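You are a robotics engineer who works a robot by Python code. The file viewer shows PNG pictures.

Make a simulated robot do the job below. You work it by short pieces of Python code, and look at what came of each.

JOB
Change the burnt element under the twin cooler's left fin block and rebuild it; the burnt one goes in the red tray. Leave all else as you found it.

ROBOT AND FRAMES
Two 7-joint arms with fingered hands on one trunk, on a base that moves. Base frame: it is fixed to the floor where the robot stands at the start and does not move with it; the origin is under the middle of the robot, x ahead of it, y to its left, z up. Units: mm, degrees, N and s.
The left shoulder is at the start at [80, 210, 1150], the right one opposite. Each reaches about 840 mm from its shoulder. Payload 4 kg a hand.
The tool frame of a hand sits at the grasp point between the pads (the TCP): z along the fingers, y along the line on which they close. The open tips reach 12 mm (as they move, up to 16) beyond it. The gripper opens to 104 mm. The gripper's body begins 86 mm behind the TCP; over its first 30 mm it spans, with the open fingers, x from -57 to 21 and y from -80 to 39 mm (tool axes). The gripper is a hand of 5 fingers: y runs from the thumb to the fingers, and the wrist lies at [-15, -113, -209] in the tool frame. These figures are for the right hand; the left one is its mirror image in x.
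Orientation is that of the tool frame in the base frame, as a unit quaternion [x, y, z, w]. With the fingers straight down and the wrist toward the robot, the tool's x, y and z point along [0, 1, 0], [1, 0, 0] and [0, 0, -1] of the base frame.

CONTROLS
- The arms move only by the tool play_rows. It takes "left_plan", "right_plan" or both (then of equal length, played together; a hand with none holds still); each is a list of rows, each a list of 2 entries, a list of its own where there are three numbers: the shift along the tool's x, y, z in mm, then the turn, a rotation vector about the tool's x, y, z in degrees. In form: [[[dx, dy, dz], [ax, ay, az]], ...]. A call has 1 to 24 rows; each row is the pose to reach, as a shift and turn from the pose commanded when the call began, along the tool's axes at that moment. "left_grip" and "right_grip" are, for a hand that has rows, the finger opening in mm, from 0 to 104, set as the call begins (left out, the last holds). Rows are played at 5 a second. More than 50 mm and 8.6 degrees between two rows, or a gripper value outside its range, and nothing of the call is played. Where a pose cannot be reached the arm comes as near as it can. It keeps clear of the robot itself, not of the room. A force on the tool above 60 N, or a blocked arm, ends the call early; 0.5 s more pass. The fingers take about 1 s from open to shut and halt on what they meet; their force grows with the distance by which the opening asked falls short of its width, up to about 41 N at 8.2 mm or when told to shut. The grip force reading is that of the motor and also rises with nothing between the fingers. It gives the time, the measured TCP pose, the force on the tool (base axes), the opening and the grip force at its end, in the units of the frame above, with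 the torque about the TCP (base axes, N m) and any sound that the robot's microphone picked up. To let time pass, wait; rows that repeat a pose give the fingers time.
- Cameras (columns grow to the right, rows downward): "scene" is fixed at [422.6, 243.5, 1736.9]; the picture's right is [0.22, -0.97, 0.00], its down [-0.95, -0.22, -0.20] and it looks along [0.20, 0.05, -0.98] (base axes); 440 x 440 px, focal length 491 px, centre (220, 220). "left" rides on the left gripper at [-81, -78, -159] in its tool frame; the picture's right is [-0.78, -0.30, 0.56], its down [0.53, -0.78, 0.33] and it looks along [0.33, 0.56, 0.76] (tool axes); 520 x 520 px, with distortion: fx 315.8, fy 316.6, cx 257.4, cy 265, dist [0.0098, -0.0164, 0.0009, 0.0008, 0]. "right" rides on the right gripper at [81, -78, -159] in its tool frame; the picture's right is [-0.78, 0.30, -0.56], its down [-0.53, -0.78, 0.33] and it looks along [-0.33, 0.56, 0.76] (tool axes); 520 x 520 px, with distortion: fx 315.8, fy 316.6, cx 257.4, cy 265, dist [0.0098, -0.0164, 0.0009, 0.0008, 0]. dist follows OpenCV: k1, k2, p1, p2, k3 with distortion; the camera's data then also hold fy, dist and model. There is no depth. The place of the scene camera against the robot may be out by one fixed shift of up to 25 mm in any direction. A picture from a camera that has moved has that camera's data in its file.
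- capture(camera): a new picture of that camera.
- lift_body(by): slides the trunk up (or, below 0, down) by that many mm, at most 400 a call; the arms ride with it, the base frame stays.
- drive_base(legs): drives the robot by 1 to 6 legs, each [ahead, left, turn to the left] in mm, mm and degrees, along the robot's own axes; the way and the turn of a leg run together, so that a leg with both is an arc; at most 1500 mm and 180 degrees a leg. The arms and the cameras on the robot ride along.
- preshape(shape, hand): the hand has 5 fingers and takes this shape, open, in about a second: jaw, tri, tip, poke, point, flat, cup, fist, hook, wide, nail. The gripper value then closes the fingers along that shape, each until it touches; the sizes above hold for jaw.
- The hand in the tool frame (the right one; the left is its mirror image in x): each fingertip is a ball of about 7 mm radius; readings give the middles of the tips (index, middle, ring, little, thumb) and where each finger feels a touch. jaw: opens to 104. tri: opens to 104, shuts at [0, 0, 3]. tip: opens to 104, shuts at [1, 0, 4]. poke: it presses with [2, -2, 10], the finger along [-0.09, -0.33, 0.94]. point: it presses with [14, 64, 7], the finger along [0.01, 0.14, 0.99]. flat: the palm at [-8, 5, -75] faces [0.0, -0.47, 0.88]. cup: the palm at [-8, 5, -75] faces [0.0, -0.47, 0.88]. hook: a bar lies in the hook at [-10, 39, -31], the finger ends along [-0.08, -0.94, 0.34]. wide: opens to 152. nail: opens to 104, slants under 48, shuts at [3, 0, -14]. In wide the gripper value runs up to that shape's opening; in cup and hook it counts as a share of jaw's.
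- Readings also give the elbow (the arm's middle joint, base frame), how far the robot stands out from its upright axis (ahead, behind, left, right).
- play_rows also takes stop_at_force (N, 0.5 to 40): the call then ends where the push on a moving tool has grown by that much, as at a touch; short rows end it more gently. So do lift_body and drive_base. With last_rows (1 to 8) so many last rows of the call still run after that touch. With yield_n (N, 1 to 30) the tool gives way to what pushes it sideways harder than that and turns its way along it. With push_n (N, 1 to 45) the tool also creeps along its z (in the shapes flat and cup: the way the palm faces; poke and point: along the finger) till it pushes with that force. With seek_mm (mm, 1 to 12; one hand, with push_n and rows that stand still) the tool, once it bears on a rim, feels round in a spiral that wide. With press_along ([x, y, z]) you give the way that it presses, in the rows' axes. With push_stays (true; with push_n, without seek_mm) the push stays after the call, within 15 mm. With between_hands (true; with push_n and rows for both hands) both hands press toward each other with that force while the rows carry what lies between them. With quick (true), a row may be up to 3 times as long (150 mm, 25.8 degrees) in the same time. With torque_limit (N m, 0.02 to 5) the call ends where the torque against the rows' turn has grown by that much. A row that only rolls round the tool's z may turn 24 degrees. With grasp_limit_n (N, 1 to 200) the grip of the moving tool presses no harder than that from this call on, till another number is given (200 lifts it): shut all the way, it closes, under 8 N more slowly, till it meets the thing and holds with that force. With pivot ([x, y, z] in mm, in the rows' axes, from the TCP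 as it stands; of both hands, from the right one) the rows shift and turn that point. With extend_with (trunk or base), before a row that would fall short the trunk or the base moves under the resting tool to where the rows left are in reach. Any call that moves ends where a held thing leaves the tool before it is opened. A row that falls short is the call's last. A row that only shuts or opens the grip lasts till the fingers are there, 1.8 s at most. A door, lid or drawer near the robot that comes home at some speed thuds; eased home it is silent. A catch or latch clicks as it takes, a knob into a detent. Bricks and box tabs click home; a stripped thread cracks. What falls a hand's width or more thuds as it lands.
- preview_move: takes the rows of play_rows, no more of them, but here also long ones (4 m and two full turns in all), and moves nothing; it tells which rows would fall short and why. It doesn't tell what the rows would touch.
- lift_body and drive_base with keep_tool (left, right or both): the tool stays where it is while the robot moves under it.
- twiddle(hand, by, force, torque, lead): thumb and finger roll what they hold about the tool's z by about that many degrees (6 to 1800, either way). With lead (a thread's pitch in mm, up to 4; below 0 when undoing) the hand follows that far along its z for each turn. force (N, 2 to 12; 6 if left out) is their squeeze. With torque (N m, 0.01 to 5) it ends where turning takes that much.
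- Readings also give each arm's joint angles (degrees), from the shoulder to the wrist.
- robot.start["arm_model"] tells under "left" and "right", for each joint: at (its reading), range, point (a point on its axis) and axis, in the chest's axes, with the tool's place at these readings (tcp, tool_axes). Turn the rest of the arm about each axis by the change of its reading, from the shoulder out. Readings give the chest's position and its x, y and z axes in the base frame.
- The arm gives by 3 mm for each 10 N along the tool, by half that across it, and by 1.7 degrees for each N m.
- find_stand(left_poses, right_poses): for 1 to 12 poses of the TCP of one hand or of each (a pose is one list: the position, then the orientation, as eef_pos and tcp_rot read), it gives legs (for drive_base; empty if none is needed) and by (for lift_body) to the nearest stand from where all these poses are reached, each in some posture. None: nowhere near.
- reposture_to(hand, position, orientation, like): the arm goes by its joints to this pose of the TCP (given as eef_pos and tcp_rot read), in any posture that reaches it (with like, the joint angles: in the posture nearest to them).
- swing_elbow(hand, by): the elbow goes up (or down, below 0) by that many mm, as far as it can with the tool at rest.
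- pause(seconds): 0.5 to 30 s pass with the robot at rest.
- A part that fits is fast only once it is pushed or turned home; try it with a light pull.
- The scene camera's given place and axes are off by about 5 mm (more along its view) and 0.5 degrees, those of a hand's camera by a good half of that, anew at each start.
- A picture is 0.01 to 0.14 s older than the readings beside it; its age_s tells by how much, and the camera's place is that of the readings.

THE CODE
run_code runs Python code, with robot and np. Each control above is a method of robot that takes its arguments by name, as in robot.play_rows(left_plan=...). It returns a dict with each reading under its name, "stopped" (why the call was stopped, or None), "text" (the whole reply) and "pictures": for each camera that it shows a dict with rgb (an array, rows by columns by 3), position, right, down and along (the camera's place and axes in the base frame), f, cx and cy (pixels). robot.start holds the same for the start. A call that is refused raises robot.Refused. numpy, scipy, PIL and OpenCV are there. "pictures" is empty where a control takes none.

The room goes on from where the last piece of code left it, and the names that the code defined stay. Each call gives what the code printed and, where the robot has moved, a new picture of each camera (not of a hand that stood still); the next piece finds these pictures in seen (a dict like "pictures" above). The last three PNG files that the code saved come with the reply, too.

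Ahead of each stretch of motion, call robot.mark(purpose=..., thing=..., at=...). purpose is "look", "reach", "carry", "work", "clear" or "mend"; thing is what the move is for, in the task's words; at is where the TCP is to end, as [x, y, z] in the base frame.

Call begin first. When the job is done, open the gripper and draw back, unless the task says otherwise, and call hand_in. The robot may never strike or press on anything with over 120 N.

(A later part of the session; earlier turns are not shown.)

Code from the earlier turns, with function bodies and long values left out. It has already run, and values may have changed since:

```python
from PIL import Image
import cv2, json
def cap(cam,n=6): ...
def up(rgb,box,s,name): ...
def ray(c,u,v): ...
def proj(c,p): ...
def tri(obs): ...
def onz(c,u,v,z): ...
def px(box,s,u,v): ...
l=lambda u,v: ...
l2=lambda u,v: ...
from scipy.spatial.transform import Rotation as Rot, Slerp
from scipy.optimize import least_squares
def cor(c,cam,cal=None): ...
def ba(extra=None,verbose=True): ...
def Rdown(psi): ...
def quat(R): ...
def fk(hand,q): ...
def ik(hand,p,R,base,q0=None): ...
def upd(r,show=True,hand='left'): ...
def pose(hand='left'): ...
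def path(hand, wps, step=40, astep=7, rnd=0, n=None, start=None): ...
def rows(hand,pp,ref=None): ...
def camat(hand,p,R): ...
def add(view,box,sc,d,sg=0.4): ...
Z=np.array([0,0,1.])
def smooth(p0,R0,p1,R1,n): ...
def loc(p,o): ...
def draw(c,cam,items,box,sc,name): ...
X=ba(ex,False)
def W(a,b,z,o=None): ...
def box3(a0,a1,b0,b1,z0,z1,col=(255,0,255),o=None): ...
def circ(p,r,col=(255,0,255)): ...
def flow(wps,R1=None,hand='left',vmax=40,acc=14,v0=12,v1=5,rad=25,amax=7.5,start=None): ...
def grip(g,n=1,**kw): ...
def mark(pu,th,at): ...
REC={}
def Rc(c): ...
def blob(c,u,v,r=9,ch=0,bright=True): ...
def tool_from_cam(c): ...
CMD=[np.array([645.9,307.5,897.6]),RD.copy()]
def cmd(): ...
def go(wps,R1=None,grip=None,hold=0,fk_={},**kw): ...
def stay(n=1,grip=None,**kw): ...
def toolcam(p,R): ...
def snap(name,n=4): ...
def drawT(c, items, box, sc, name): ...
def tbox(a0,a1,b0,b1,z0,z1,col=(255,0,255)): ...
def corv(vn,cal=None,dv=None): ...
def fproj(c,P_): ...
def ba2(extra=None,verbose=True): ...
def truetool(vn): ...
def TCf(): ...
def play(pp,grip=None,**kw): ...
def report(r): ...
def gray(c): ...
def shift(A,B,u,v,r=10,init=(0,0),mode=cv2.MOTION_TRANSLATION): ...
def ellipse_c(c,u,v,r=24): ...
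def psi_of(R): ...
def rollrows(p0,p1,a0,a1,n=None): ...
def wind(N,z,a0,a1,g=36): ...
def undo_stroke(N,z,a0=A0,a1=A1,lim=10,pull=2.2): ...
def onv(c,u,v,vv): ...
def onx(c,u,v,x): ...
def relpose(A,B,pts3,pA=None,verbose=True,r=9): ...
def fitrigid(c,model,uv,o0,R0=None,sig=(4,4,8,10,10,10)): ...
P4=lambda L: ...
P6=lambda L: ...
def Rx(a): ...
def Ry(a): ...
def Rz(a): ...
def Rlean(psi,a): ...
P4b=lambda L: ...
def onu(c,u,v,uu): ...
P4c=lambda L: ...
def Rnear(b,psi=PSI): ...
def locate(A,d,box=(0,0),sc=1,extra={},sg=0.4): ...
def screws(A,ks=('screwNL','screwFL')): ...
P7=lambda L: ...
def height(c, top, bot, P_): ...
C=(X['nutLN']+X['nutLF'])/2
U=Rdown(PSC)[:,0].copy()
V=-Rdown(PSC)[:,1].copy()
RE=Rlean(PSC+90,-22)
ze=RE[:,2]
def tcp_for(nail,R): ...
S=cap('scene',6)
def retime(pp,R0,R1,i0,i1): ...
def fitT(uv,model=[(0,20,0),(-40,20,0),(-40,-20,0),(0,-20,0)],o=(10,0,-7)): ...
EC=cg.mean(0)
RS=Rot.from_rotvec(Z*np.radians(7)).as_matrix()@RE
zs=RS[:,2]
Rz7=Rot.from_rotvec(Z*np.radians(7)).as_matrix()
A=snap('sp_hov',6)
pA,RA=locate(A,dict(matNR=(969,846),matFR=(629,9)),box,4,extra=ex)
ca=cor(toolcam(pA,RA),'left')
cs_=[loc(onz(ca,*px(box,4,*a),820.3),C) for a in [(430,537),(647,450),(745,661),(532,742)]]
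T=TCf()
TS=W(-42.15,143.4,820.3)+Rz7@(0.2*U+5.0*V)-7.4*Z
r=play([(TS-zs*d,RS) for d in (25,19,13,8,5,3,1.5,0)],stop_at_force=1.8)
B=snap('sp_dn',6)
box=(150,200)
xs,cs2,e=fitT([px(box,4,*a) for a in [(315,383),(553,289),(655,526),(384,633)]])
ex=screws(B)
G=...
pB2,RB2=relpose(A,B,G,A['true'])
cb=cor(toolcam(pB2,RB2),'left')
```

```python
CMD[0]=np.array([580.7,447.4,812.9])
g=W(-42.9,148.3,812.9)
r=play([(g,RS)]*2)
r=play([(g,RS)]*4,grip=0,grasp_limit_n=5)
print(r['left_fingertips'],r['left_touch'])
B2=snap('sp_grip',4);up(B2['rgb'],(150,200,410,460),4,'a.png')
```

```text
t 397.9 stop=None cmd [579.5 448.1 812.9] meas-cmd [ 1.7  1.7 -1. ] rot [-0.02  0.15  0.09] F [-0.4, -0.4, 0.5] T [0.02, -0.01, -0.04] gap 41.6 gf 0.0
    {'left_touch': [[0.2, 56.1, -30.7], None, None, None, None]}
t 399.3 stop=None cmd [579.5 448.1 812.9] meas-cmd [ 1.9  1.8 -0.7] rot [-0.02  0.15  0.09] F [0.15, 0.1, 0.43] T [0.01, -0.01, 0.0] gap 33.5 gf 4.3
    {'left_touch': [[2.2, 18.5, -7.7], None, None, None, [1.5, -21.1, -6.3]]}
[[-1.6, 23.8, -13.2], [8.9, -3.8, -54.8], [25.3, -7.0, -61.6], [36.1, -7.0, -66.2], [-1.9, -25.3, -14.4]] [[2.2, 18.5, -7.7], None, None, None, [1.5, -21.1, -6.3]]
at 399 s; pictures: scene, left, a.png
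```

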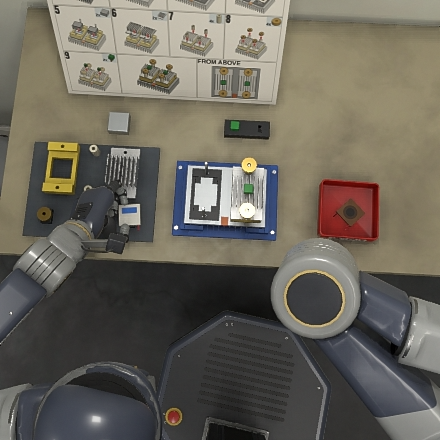

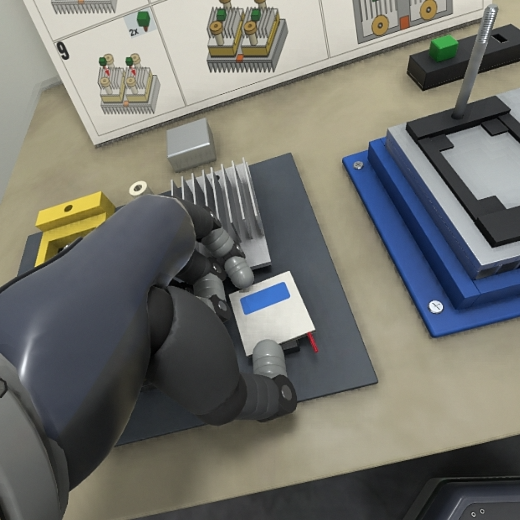

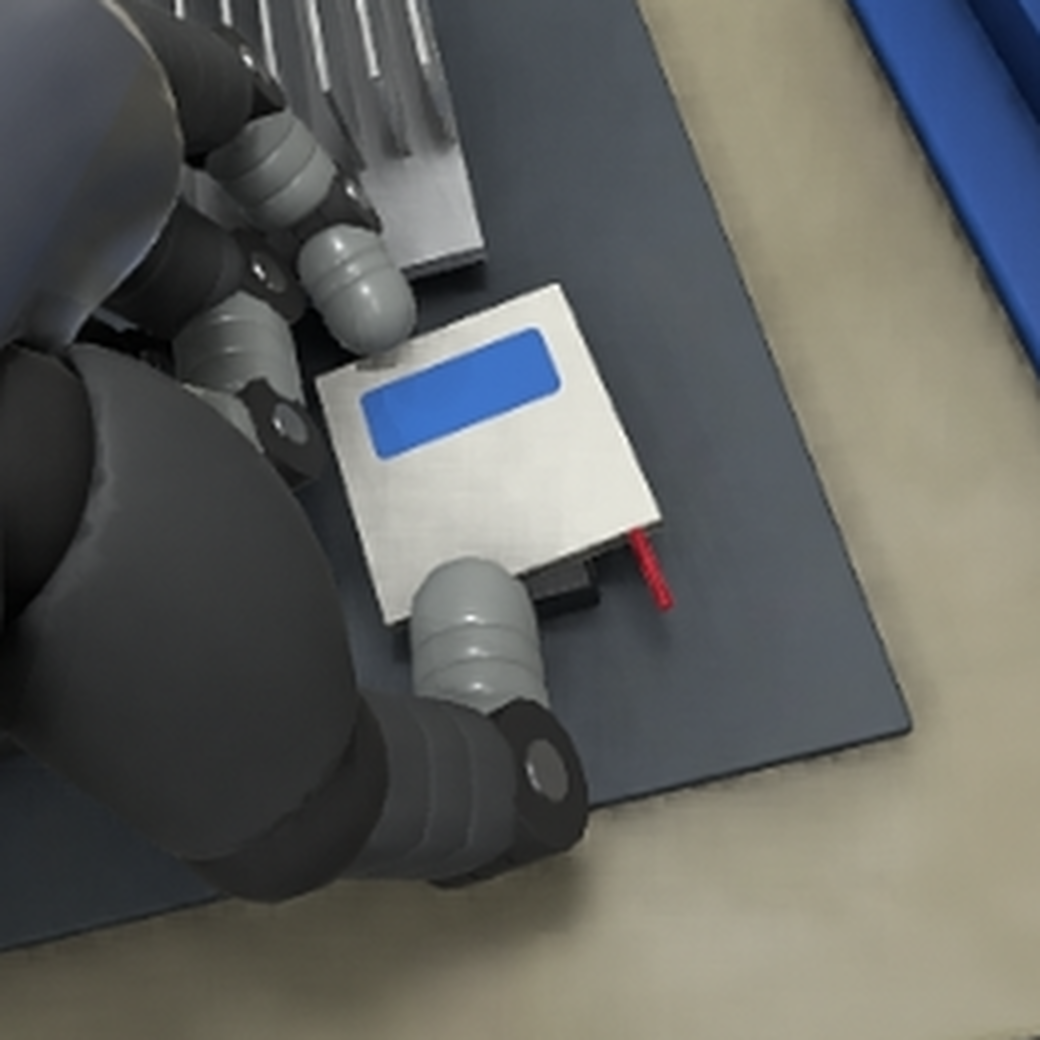

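```python
p0=cmd()[0];REC['sp_src']=p0.copy()
mark('carry','spare element',W(0,5,834))
r=play([(p0+d*Z,RS) for d in (1,2,3.5,5.5,8,11,14,16)])
print(r['left_fingertips'],r['left_touch'])
B3=snap('sp_up',6);up(B3['rgb'],(150,200,410,460),4,'a.png')
```

```text
t 401.2 stop=None cmd [579.5 448.1 828.9] meas-cmd [ 2.6  0.1 -1.9] rot [-0.02  0.15  0.09] F [-1.5, 0.1, 0.2] T [0.0, -0.01, 0.02] gap 33.3 gf 5.0
    {'left_touch': [[1.8, 18.6, -8.2], None, None, None, [2.7, -21.0, -6.8]]}
[[-1.6, 23.8, -13.2], [8.3, -3.4, -57.7], [24.5, -5.6, -64.0], [38.1, -6.3, -68.9], [-1.9, -25.3, -14.4]] [[1.8, 18.6, -8.2], None, None, None, [2.7, -21.0, -6.8]]
at 401 s; pictures: scene, left, a.png
```

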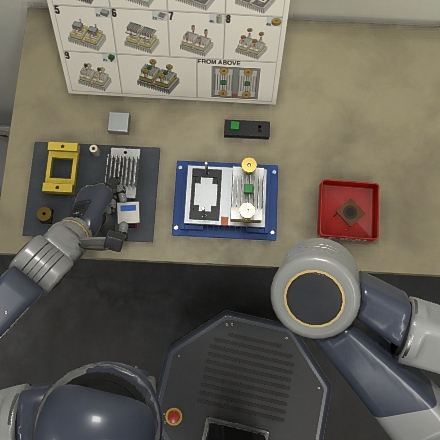

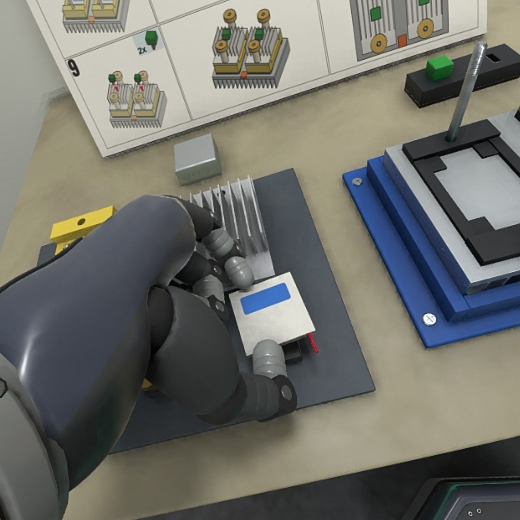

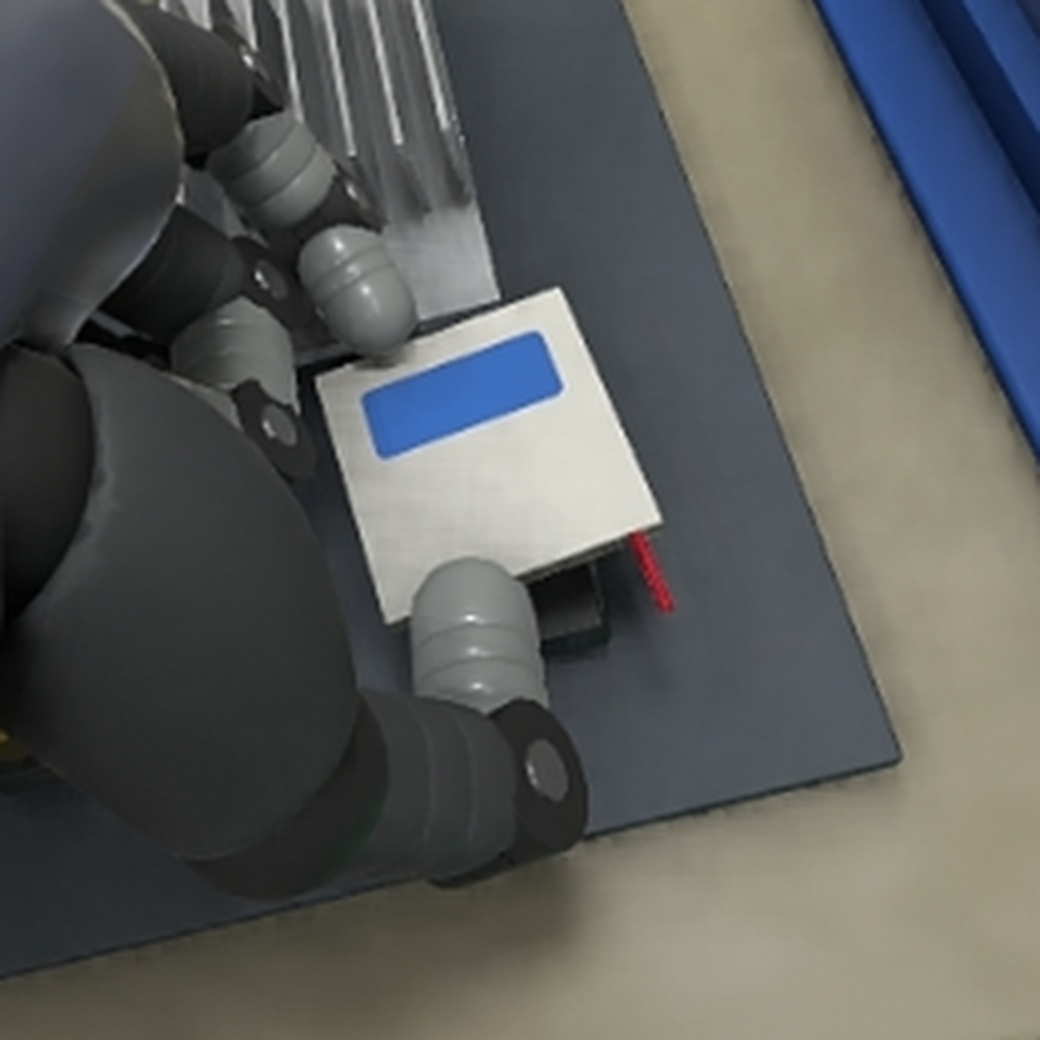

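```python
TE2=W(-0.15,4.95,833.3)
mark('carry','spare element',TE2)
h=TE2-ze*15
p0=cmd()[0]
pp=flow([p0+33*Z,W(-3,45,864),TE2-ze*27,h],RE,start=cmd(),vmax=26,acc=8,v0=6,v1=4,rad=18)
pp=retime(pp,RS,RE,1,6)
for P_,R_ in pp: print(loc(P_,C),round(np.degrees(Rot.from_matrix(RS.T@R_).magnitude()),1))
r=play(pp)
print(r['left_touch'])
A=snap('sp_in_hov',6);up(A['rgb'],(150,200,410,460),4,'a.png')
```

```text
[-42.9 148.3 838.7] 0.0
[-41.1 143.7 854.8] 0.0
[-32.8 122.2 862.2] 1.2
[-23.6  98.3 862.9] 2.7
[-14.4  74.4 863.4] 4.3
[ -5.6  50.3 863.5] 5.8
[ -1.4  27.7 860.7] 7.0
[-2.000e-01  1.380e+01  8.543e+02] 7.0
[-1.000e-01  1.060e+01  8.472e+02] 7.0
t 403.3 stop=None cmd [644.3 319.2 847.2] meas-cmd [ 1.2 -0.1  0.3] rot [-0.18  0.09  0.03] F [0.0, -0.6, -0.1] T [-0.01, -0.03, -0.05] gap 33.3 gf 5.1
    {'left_touch': [[1.6, 19.0, -7.6], None, None, None, [2.1, -20.4, -6.5]]}
[[1.6, 19.0, -7.6], None, None, None, [2.1, -20.4, -6.5]]
at 403 s; pictures: scene, left, a.png
```

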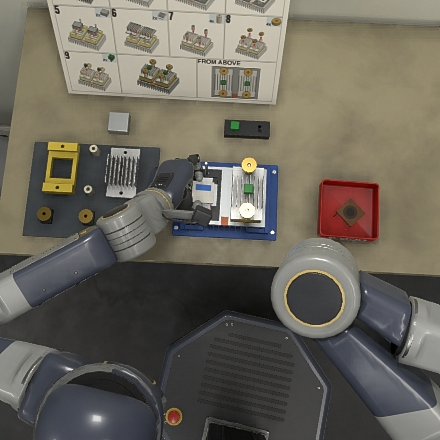

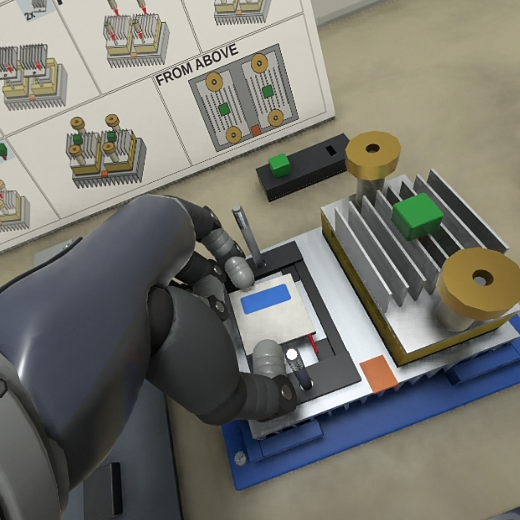

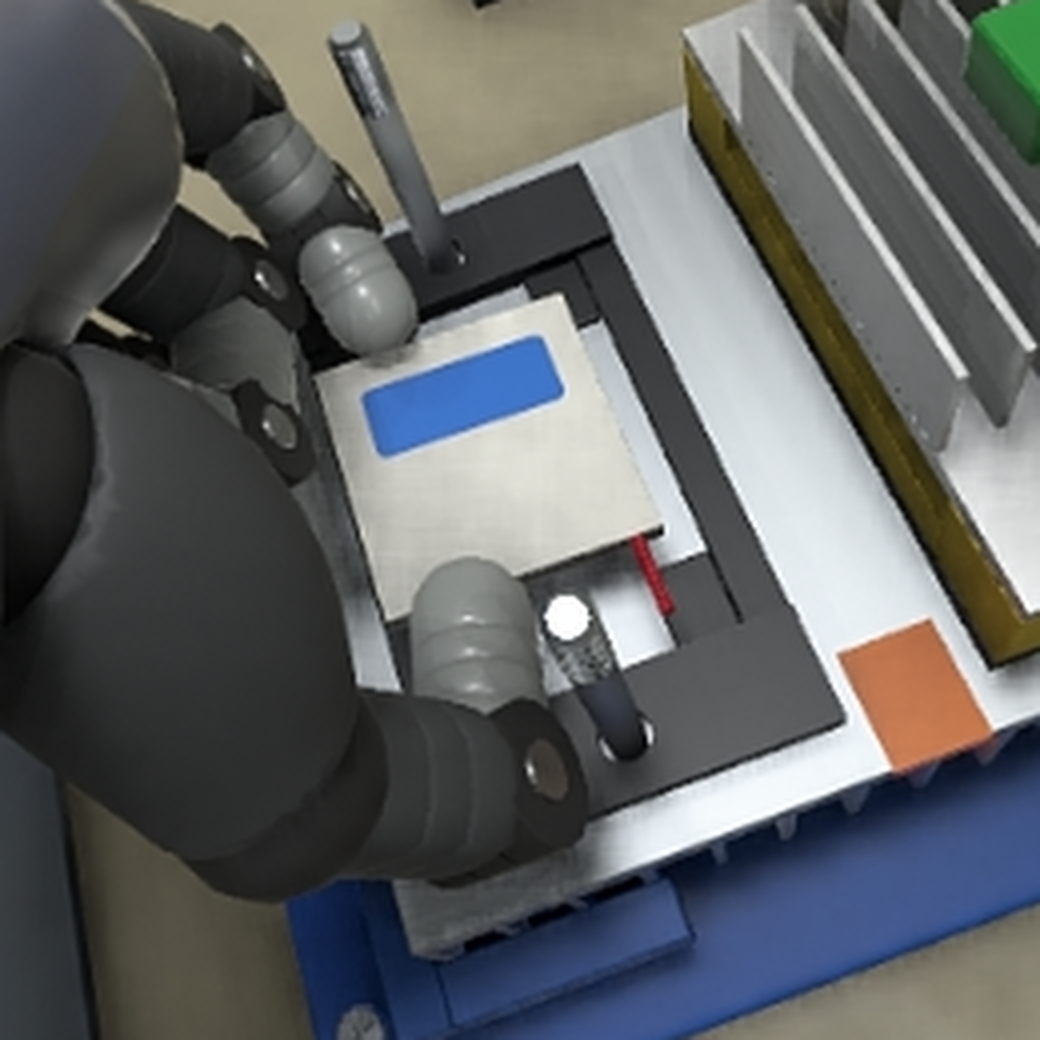

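```python
box=(150,200)
pA,RA=locate(A,dict(studN=(567,616),studF=(346,32),orange=(915,696)),box,4,extra=dict(nutRF=(372.7,146.5),screwNL=screws(A,('screwNL',))['screwNL']))
ca=cor(toolcam(pA,RA),'left')
# element corners in tool frame at the grip (top plane known)
cg_=cor(toolcam(REC['sp_src'],RS),'left')
K=np.array([onz(cg_,*px(box,4,*a),820.3) for a in [(316,377),(558,282),(661,518),(388,626)]])
print([loc(k,C) for k in K])
KT=(K-REC['sp_src'])@RS
piv=np.array([2,0,-7.2])
uv=np.array([px(box,4,*a) for a in [(316,375),(562,292),(663,525),(388,621)]])
def Kx(x): return (KT-piv)@Rot.from_rotvec(np.radians(x[3:])).as_matrix().T+piv+x[:3]
so=least_squares(lambda x:np.r_[(fproj(TCf(),Kx(x))-uv).ravel()/.25,x/[.3,.3,.3,1,20,1]],np.zeros(6));print(so.x.round(2))
KT2=Kx(so.x)
print('now',[loc(pA+RA@k,C) for k in KT2])
print('flat',[loc(pA+RA@k,C) for k in KT],loc(pA+RA@KT.mean(0),C))
for nm,a,z in [('wFR',(600,321),838.0),('wFR bot',(581,328),836.2),('wNR',(706,553),838.0),('barN',(741,622),838.5),('barF',(577,258),838.5),('gFRo',(579,163),840.7),('gNRo',(846,716),840.7),('holeN',(627,738),840.7)]: print(nm,loc(onz(ca,*px(box,4,*a),z),C))
S0=REC['sp_hov'];c0_=cor(toolcam(*S0['true']),'left')
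up(S0['rgb'],(400,115,520,275),7,'a.png')
up(A['rgb'],(270,245,370,395),7,'b.png')
```

```text
rms 0.58 true [6.000e-01 9.700e+00 8.468e+02] true-cmd [ 0.92 -0.72 -0.45] [-0.12  0.16 -0.04]
[array([-24.4, 165.3, 820.3]), array([-19.9, 125.8, 820.3]), array([-59.7, 121.1, 820.3]), array([-64.7, 160.6, 820.3])]
[-0.08  0.05  0.12  0.81  5.92 -0.34]
now [array([ 21.1,  24.1, 854.7]), array([ 20.8, -15.6, 850.7]), array([-19.3, -15.3, 851.4]), array([-19.4,  24.2, 855.5])]
flat [array([ 21.1,  24.4, 854.1]), array([ 20.7, -15.5, 854.1]), array([-19.3, -15.2, 854.3]), array([-19.4,  24.6, 854.2])] [8.000e-01 4.600e+00 8.542e+02]
wFR [ 20.4 -20.2 838. ]
wFR bot [ 21.4 -17.2 836.2]
wNR [-21.  -20.2 838. ]
barN [-31.9 -20.7 838.5]
barF [ 32.8 -21.1 838.5]
gFRo [ 49.1 -28.1 840.7]
gNRo [-48.3 -27.8 840.7]
holeN [-41.1   0.  840.7]
at 403 s; pictures: a.png, b.png
```

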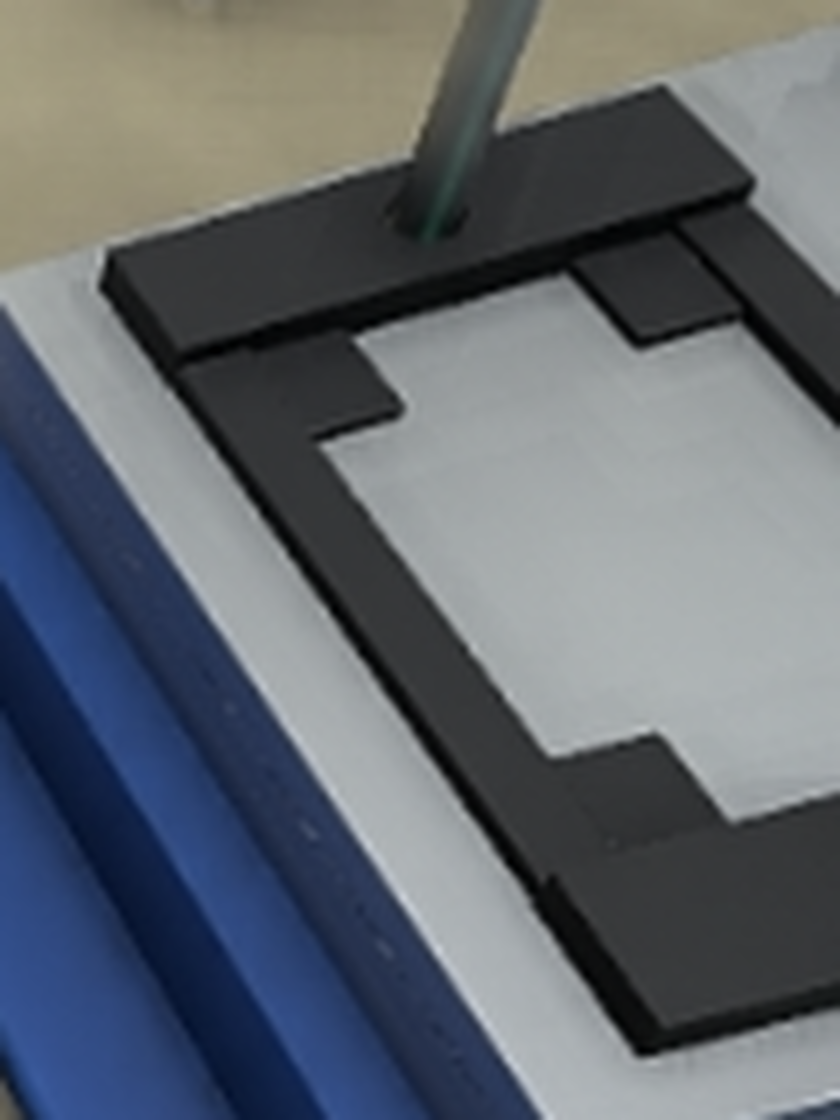

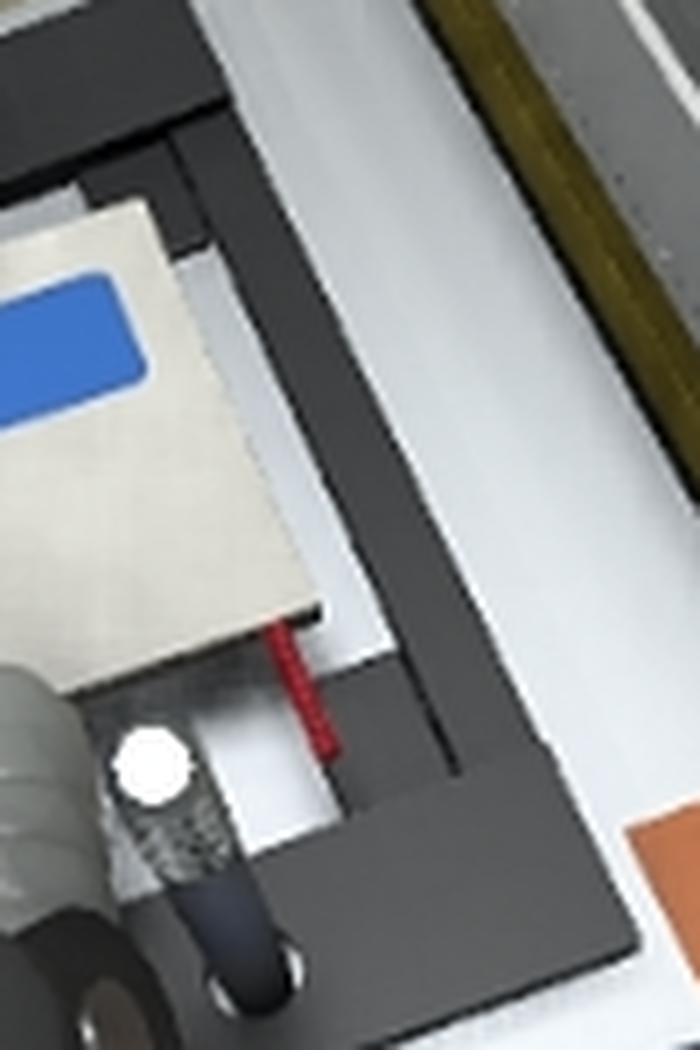

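```python
CMD[0]=pA.copy()
g=W(0.0,5.3,833.3)
mark('carry','spare element',g)
pp=[(W(0.4,8,844.3),RE),(W(0.1,6,841.5),RE)]+[(g+d*Z,RE) for d in (6,4.5,3.2,2,1,0,-0.7)]
r=play(pp,stop_at_force=1.8)
print(r['left_fingertips'],r['left_touch'])
B=snap('sp_in',6);up(B['rgb'],(200,230,360,390),6,'a.png')
```

```text
planned end [645.3 314.  832.6]
t 405.7 stop=stopped in row 9 (left hand): the force on the tool changed by as much as was asked; the commanded pose now lies on the row's line, as far along as the tool got cmd [645.3 314.  833.7] meas-cmd [0.7 0.4 0. ] rot [-0.19  0.25  0.  ] F [0.6, 0.3, 1.6] T [-0.02, 0.05, 0.02] gap 33.2 gf 5.4
    {'left_touch': [[2.3, 20.6, -6.9], None, None, None, [1.6, -23.2, -7.5]]}
[[-1.6, 23.8, -13.2], [8.3, -3.4, -57.7], [25.1, -4.9, -64.2], [38.1, -6.3, -68.9], [-1.8, -25.9, -14.7]] [[2.3, 20.6, -6.9], None, None, None, [1.6, -23.2, -7.5]]
at 406 s; pictures: scene, left, a.png
```

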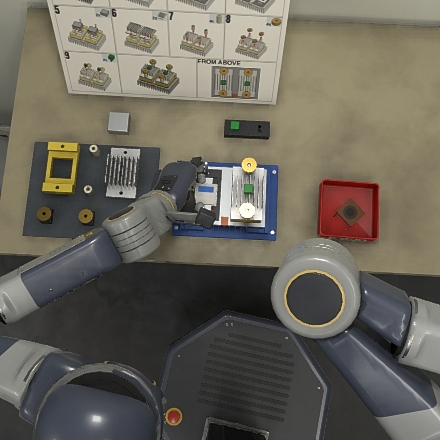

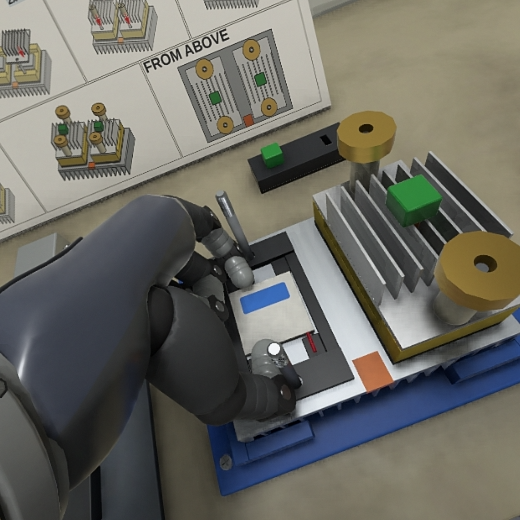

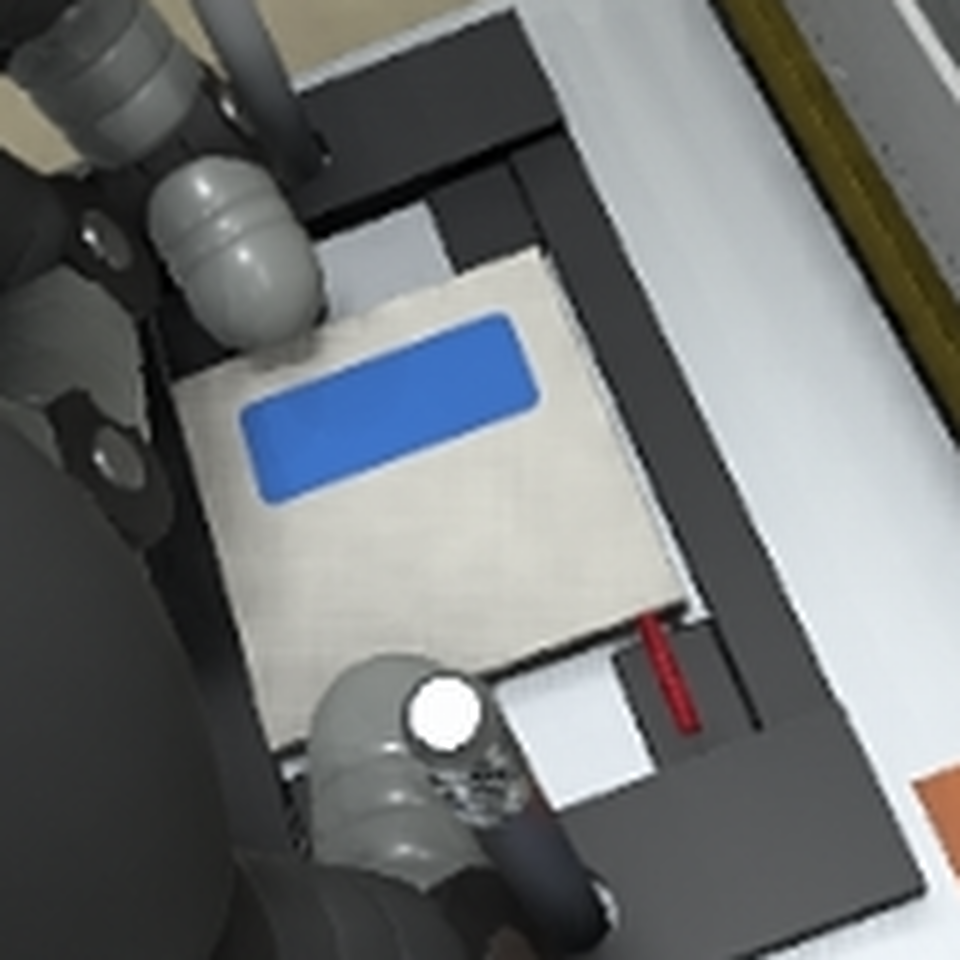

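```python
bx=(200,230)
uv=np.array([px(bx,6,*a) for a in [(172,383),(537,246),(688,601),(273,750)]])
so=least_squares(lambda x:np.r_[(fproj(TCf(),Kx(x))-uv).ravel()/.25,x/[.3,.3,.3,1,20,1]],np.zeros(6));print(so.x.round(2))
KT3=Kx(so.x)
pB,RB=locate(B,dict(studN=(445,712)),bx,6,extra=dict(orange=(373.3,370.2),nutRF=(366,128.5),screwNL=screws(B,('screwNL',))['screwNL']))
print([loc(pB+RB@k,C) for k in KT3])
cb=cor(toolcam(pB,RB),'left')
for nm,a,z in [('wNR',(712,620),837.7),('barN',(760,729),838.5),('barF',(513,165),838.5),('leftbar',(281,765),838.5),('gNRo',(928,884),840.7)]: print(nm,loc(onz(cb,*px(bx,6,*a),z),C))
up(B['rgb'],(220,285,270,375),10,'a.png')
up(REC['el_dn3']['rgb'],(220,285,270,375),10,'b.png')
```

```text
[ 0.18  0.41 -0.25  1.12  1.73  0.13]
rms 1.06 true [7.000e-01 5.100e+00 8.338e+02] true-cmd [ 0.76 -0.05  0.14] [-0.09  0.07  0.03]
[array([ 21.7,  19.8, 841.3]), array([ 21. , -20. , 840.2]), array([-19.1, -19.4, 840.9]), array([-18.8,  20.4, 842.1])]
wNR [-20.6 -20.9 837.7]
barN [-31.4 -20.8 838.5]
barF [ 32.5 -21.2 838.5]
leftbar [-18.8  20.7 838.5]
gNRo [-48.4 -28.  840.7]
at 406 s; pictures: a.png, b.png
```

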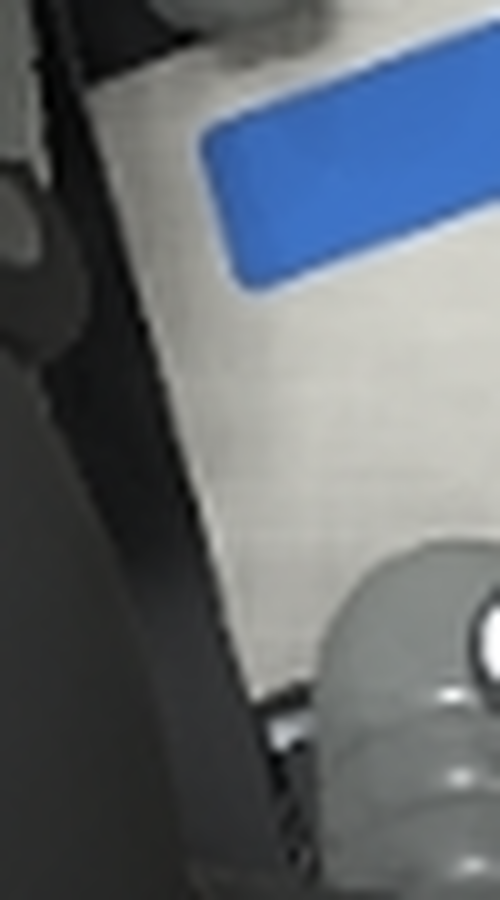

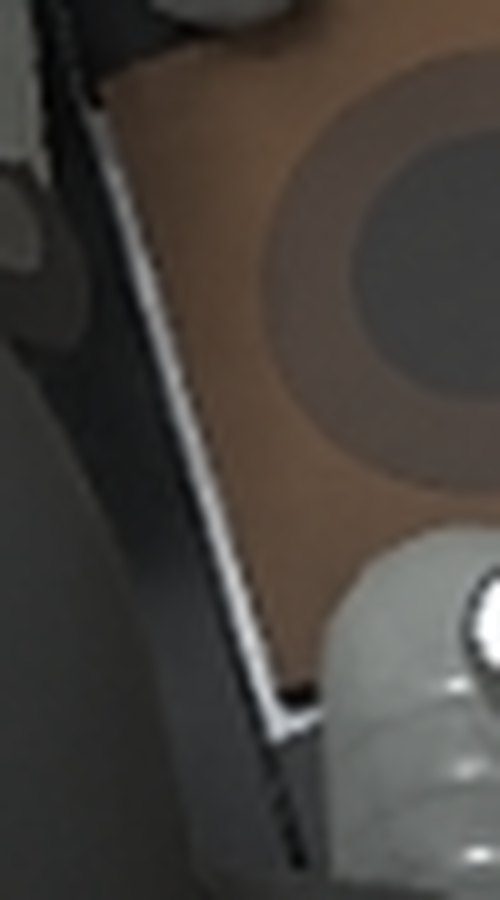

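```python
CMD[0]=pB.copy()
p0=cmd()[0]
mark('clear','spare element',p0+2*Z-ze*32)
r=play([(p0,RE),(p0+0.4*Z,RE),(p0+2*Z,RE)]+[(p0+2*Z-ze*d,RE) for d in (4,11,21,32)],grip=39)
print(r['left_fingertips'])
A=snap('sp_rel',6);up(A['rgb'],(220,230,380,390),6,'a.png')
```

```text
t 408.0 stop=None cmd [644.1 325.8 865.5] meas-cmd [ 0.4  1.4 -0.2] rot [-0.18  0.09  0.03] F [-0.7, -0.5, -0.4] T [0.0, 0.0, 0.03] gap 40.1 gf 0.0
[[-2.5, 26.9, -13.5], [9.2, -3.9, -48.4], [24.6, -6.4, -55.2], [35.9, -8.9, -62.2], [-0.6, -27.6, -15.2]]
at 408 s; pictures: scene, left, a.png
```

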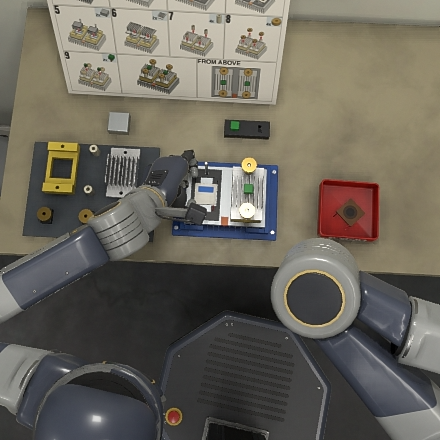

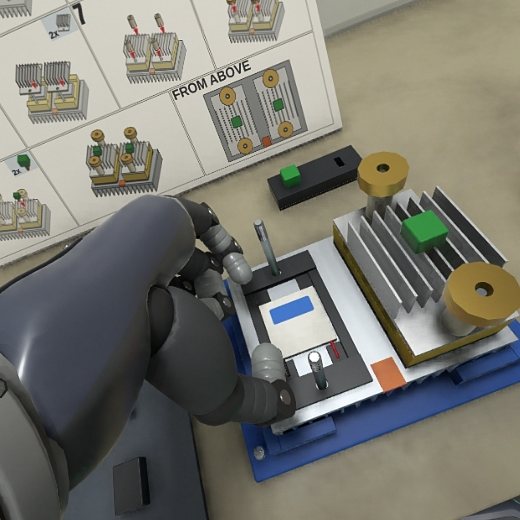

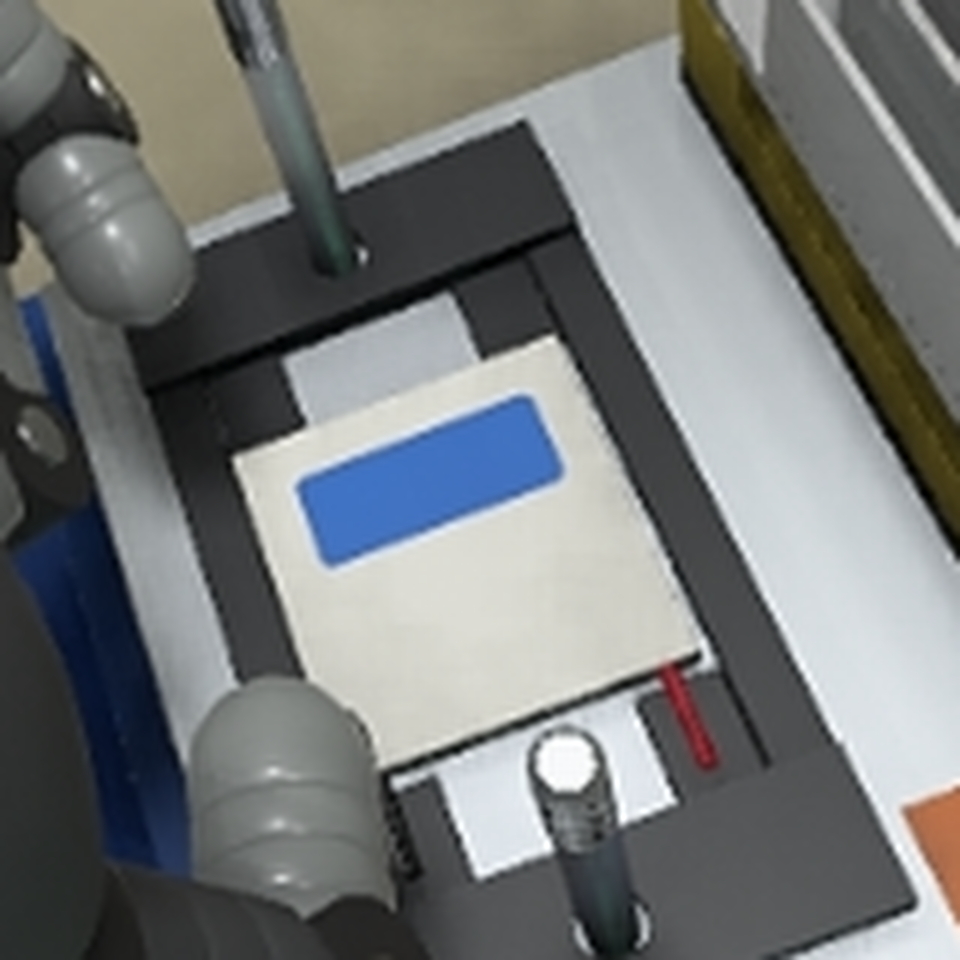

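```python
bx=(220,230)
pA,RA=locate(A,dict(studN=(567,762)),bx,6,extra=dict(orange=(387.8,373.3),nutRF=(382.5,160.3),studF=(258.5,222.5),screwNL=screws(A,('screwNL',))['screwNL']))
ca=cor(toolcam(pA,RA),'left')
def edge(c,a,b,z,w=2.5,n=24):
    g=c['rgb'].astype(np.float32).mean(2);a,b=np.array(a,float),np.array(b,float);d=(b-a)/np.linalg.norm(b-a);nr=np.array([-d[1],d[0]]);out=[]
    s=np.linspace(-w,w,41)
    for t in np.linspace(0,1,n):
        P_=a+(b-a)*t+s[:,None]*nr
        v=cv2.remap(g,P_[:,0].astype(np.float32)[None],P_[:,1].astype(np.float32)[None],cv2.INTER_CUBIC)[0]
        gr=np.abs(np.gradient(v));k=gr>gr.max()*.5;e=(s*gr*k).sum()/(gr*k).sum()
        o,dd=ray(c_cur,*(a+(b-a)*t+e*nr));P3=o+dd*(z-o[2])/dd[2]-C;out.append([P3@U,P3@V])
    return np.array(out)
c_cur=ca
P=lambda *a:px(bx,6,*a)
for nm,a,b,z in [('farL',P(245,455),P(295,435),840.7),('farR',P(490,358),P(548,338),840.7),('left',P(238,475),P(300,660),840.7),('nearTop',P(400,762),P(520,718),840.7),('nearTopR',P(590,692),P(655,666),840.7),('blockNR',P(690,679),P(712,672),837.7),('blockNL',P(408,786),P(432,778),837.7)]:
    E=edge(A,a,b,z,w=1.3 if 'near' in nm or 'block' in nm else 2.5);print(nm,E.mean(0).round(2),E.std(0).round(2))
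print([loc(onz(ca,*P(*a),840.7),C) for a in [(233,459),(555,334),(702,649),(382,768)]])
```

```text
rms 2.14 true [-1.00e-01  1.78e+01  8.65e+02] true-cmd [-0.9   0.59 -0.5 ] [ 0.06  0.15 -0.08]
farL [21.02 15.56] [0.1  1.89]
farR [ 20.59 -15.38] [0.09 2.13]
left [ 6.78 20.38] [7.  0.1]
nearTop [-19.02   7.45] [0.08 4.02]
nearTopR [-19.27 -10.61] [0.06 2.19]
blockNR [-20.67 -18.53] [0.07 0.72]
blockNL [-20.5   13.03] [0.06 0.81]
[array([ 20.7,  20.2, 840.7]), array([ 20.4, -19.8, 840.7]), array([-19.3, -19.4, 840.7]), array([-18.8,  16.1, 840.7])]
at 408 s; pictures: none, as the robot has not moved
```

```python
print(list(REC.keys()))
print({k:loc(v,C).tolist() for k,v in X.items() if 'rail' in k or 'ped' in k})
print(loc(REC['foam_park'],C),loc(REC['foam_src'],C),loc(REC['foam_up']['cmd'][0],C),REC['foam_up']['tips'])
up(REC['foam_up']['rgb'],(0,0,520,520),2,'a.png')
S=cap('scene',6);up(S['rgb'],(20,100,180,250),6,'b.png')
```

```text
['probe_src', 'probe_src_img', 'probe_up', 'hold_hover', 'probe_in_holder', 'probe_park', 'nutF_hover', 'nutF_0', 'nutF_1', 'nutF_2', 'nutF_3', 'nutF_4', 'nutF_5', 'nutF_over_ped', 'nutF_on_ped', 'nutF_park', 'nutN_hover', 'nutN_1', 'nutN_2', 'nutN_5', 'nutN_free', 'nutN_up', 'nutN_on_ped', 'nutN_park', 'slN_hover', 'slN_src', 'slN_grip', 'slN_carry', 'slN_on_mat', 'slN_park', 'slF_hover', 'slF_src', 'slF_grip', 'slF_on_mat', 'slF_park', 'fin_hover', 'fin_open', 'fin_src', 'fin_grip', 'fin_up', 'fin_on_rails', 'fin_park', 'sp_hover', 'sp_open', 'sp_src', 'sp_grip', 'sp_up1', 'sp_up2', 'sp_open2', 'sp_grip2', 'sp_up3', 'sp_slip', 'sp_rel', 'sp_open3', 'sp_grip3', 'sp_grip4', 'sp_up4', 'sp_rel2', 'sp_len_hover', 'sp_len_open', 'sp_len_open2', 'sp_len_grip', 'sp_len_up', 'sp_over_table', 'sp_on_table', 'scene_foam', 'sp_park', 'sp_released',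 'foam_hover', 'foam_open', 'foam_src', 'foam_grip', 'foam_up', 'foam_on_rails', 'scene_el', 'foam_park', 'el_hover', 'el_near', 'el_dn', 'el_dn2', 'el_dn3', 'el_up', 'el_up2', 'tray_hov', 'tray_dn', 'tray_rel', 'sp_hov', 'sp_dn', 'sp_up', 'sp_in_hov', 'sp_in']
{'pedL': [-51.3, 301.8, 815.8], 'pedM': [-51.6, 221.5, 815.8], 'railRF': [76.1, 161.8, 812.6], 'railRN': [4.0, 161.8, 812.6], 'railLF': [76.0, 281.4, 812.6], 'railLN': [4.0, 281.3, 812.6]}
Traceback (most recent call last):
  File "code131", line 3, in <module>
    print(loc(REC['foam_park'],C),loc(REC['foam_src'],C),loc(REC['foam_up']['cmd'][0],C),REC['foam_up']['tips'])
          ~~~^^^^^^^^^^^^^^^^^^^^
  File "code12", line 11, in loc
    d=np.array(p)-o; return np.array([d@U,d@V,p[2]]).round(1)
      ~~~~~~~~^^^
ValueError: setting an array element with a sequence. The requested array has an inhomogeneous shape after 2 dimensions. The detected shape was (2, 3) + inhomogeneous part.
at 408 s; pictures: none, as the robot has not moved
```

```python
for k in ['foam_park','foam_src','fin_park','fin_src','sp_park','slN_park','slF_park','nutN_park','nutF_park','probe_park','slN_src','slF_src']:
    v=REC[k];v=v[0] if isinstance(v,tuple) else v;print(k,np.round(v,1),loc(v,C))
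print(loc(REC['foam_up']['cmd'][0],C),REC['foam_up']['tips'],REC['foam_on_rails']['tips'],REC['foam_open']['tips'])
im=np.hstack([cv2.resize(REC[k]['rgb'],None,fx=1.6,fy=1.6,interpolation=cv2.INTER_LANCZOS4) for k in ['foam_up','foam_on_rails']]);Image.fromarray(im).save('a.png')
im=np.hstack([cv2.resize(REC[k]['rgb'],None,fx=1.6,fy=1.6,interpolation=cv2.INTER_LANCZOS4) for k in ['foam_open','foam_grip']]);Image.fromarray(im).save('c.png')
S=cap('scene',6);up(S['rgb'],(20,100,180,250),6,'b.png')
```

```text
foam_park [638.  599.6 820.2] [ 39.7 288.2 820.2]
foam_src [643.8 317.1 848.3] [ -0.9   8.5 848.3]
fin_park [660.6 474.1 838.1] [ 41.4 160.7 838.1]
fin_src [647.7 308.6 883.3] [ 1.400e+00 -4.000e-01  8.833e+02]
sp_park [760.1 494.4 817.4] [142.9 164.4 817.4]
slN_park [610.8 527.8 831. ] [  1.1 221.9 831. ]
slF_park [689.8 540.7 830.1] [ 81.1 221.6 830.1]
nutN_park [562.3 518.2 826.7] [-48.4 220.3 826.7]
nutF_park [549.4 599.3 825.9] [-47.8 302.5 825.9]
probe_park [797.1 283.8 828.3] [144.8 -49.5 828.3]
slN_src [605.7 302.8 890.5] [-4.090e+01  7.000e-01  8.905e+02]
slF_src [686.7 315.3 890. ] [ 4.11e+01 -2.00e-01  8.90e+02]
[-9.000e-01  8.500e+00  9.133e+02] [[0.1, 39.4, 3.7], [9.5, -1.9, -57.7], [25.0, -5.5, -65.0], [37.3, -5.5, -71.5], [-1.6, -27.1, 2.6]] [[0.1, 39.4, 3.7], [9.5, -1.9, -57.7], [25.0, -5.5, -65.0], [37.3, -5.5, -71.5], [0.2, -27.4, 3.3]] [[0.3, 43.7, 3.1], [9.0, -2.2, -46.5], [24.5, -6.4, -55.3], [35.8, -8.4, -62.0], [0.1, -46.8, 3.1]]
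at 408 s; pictures: a.png, c.png, b.png
```

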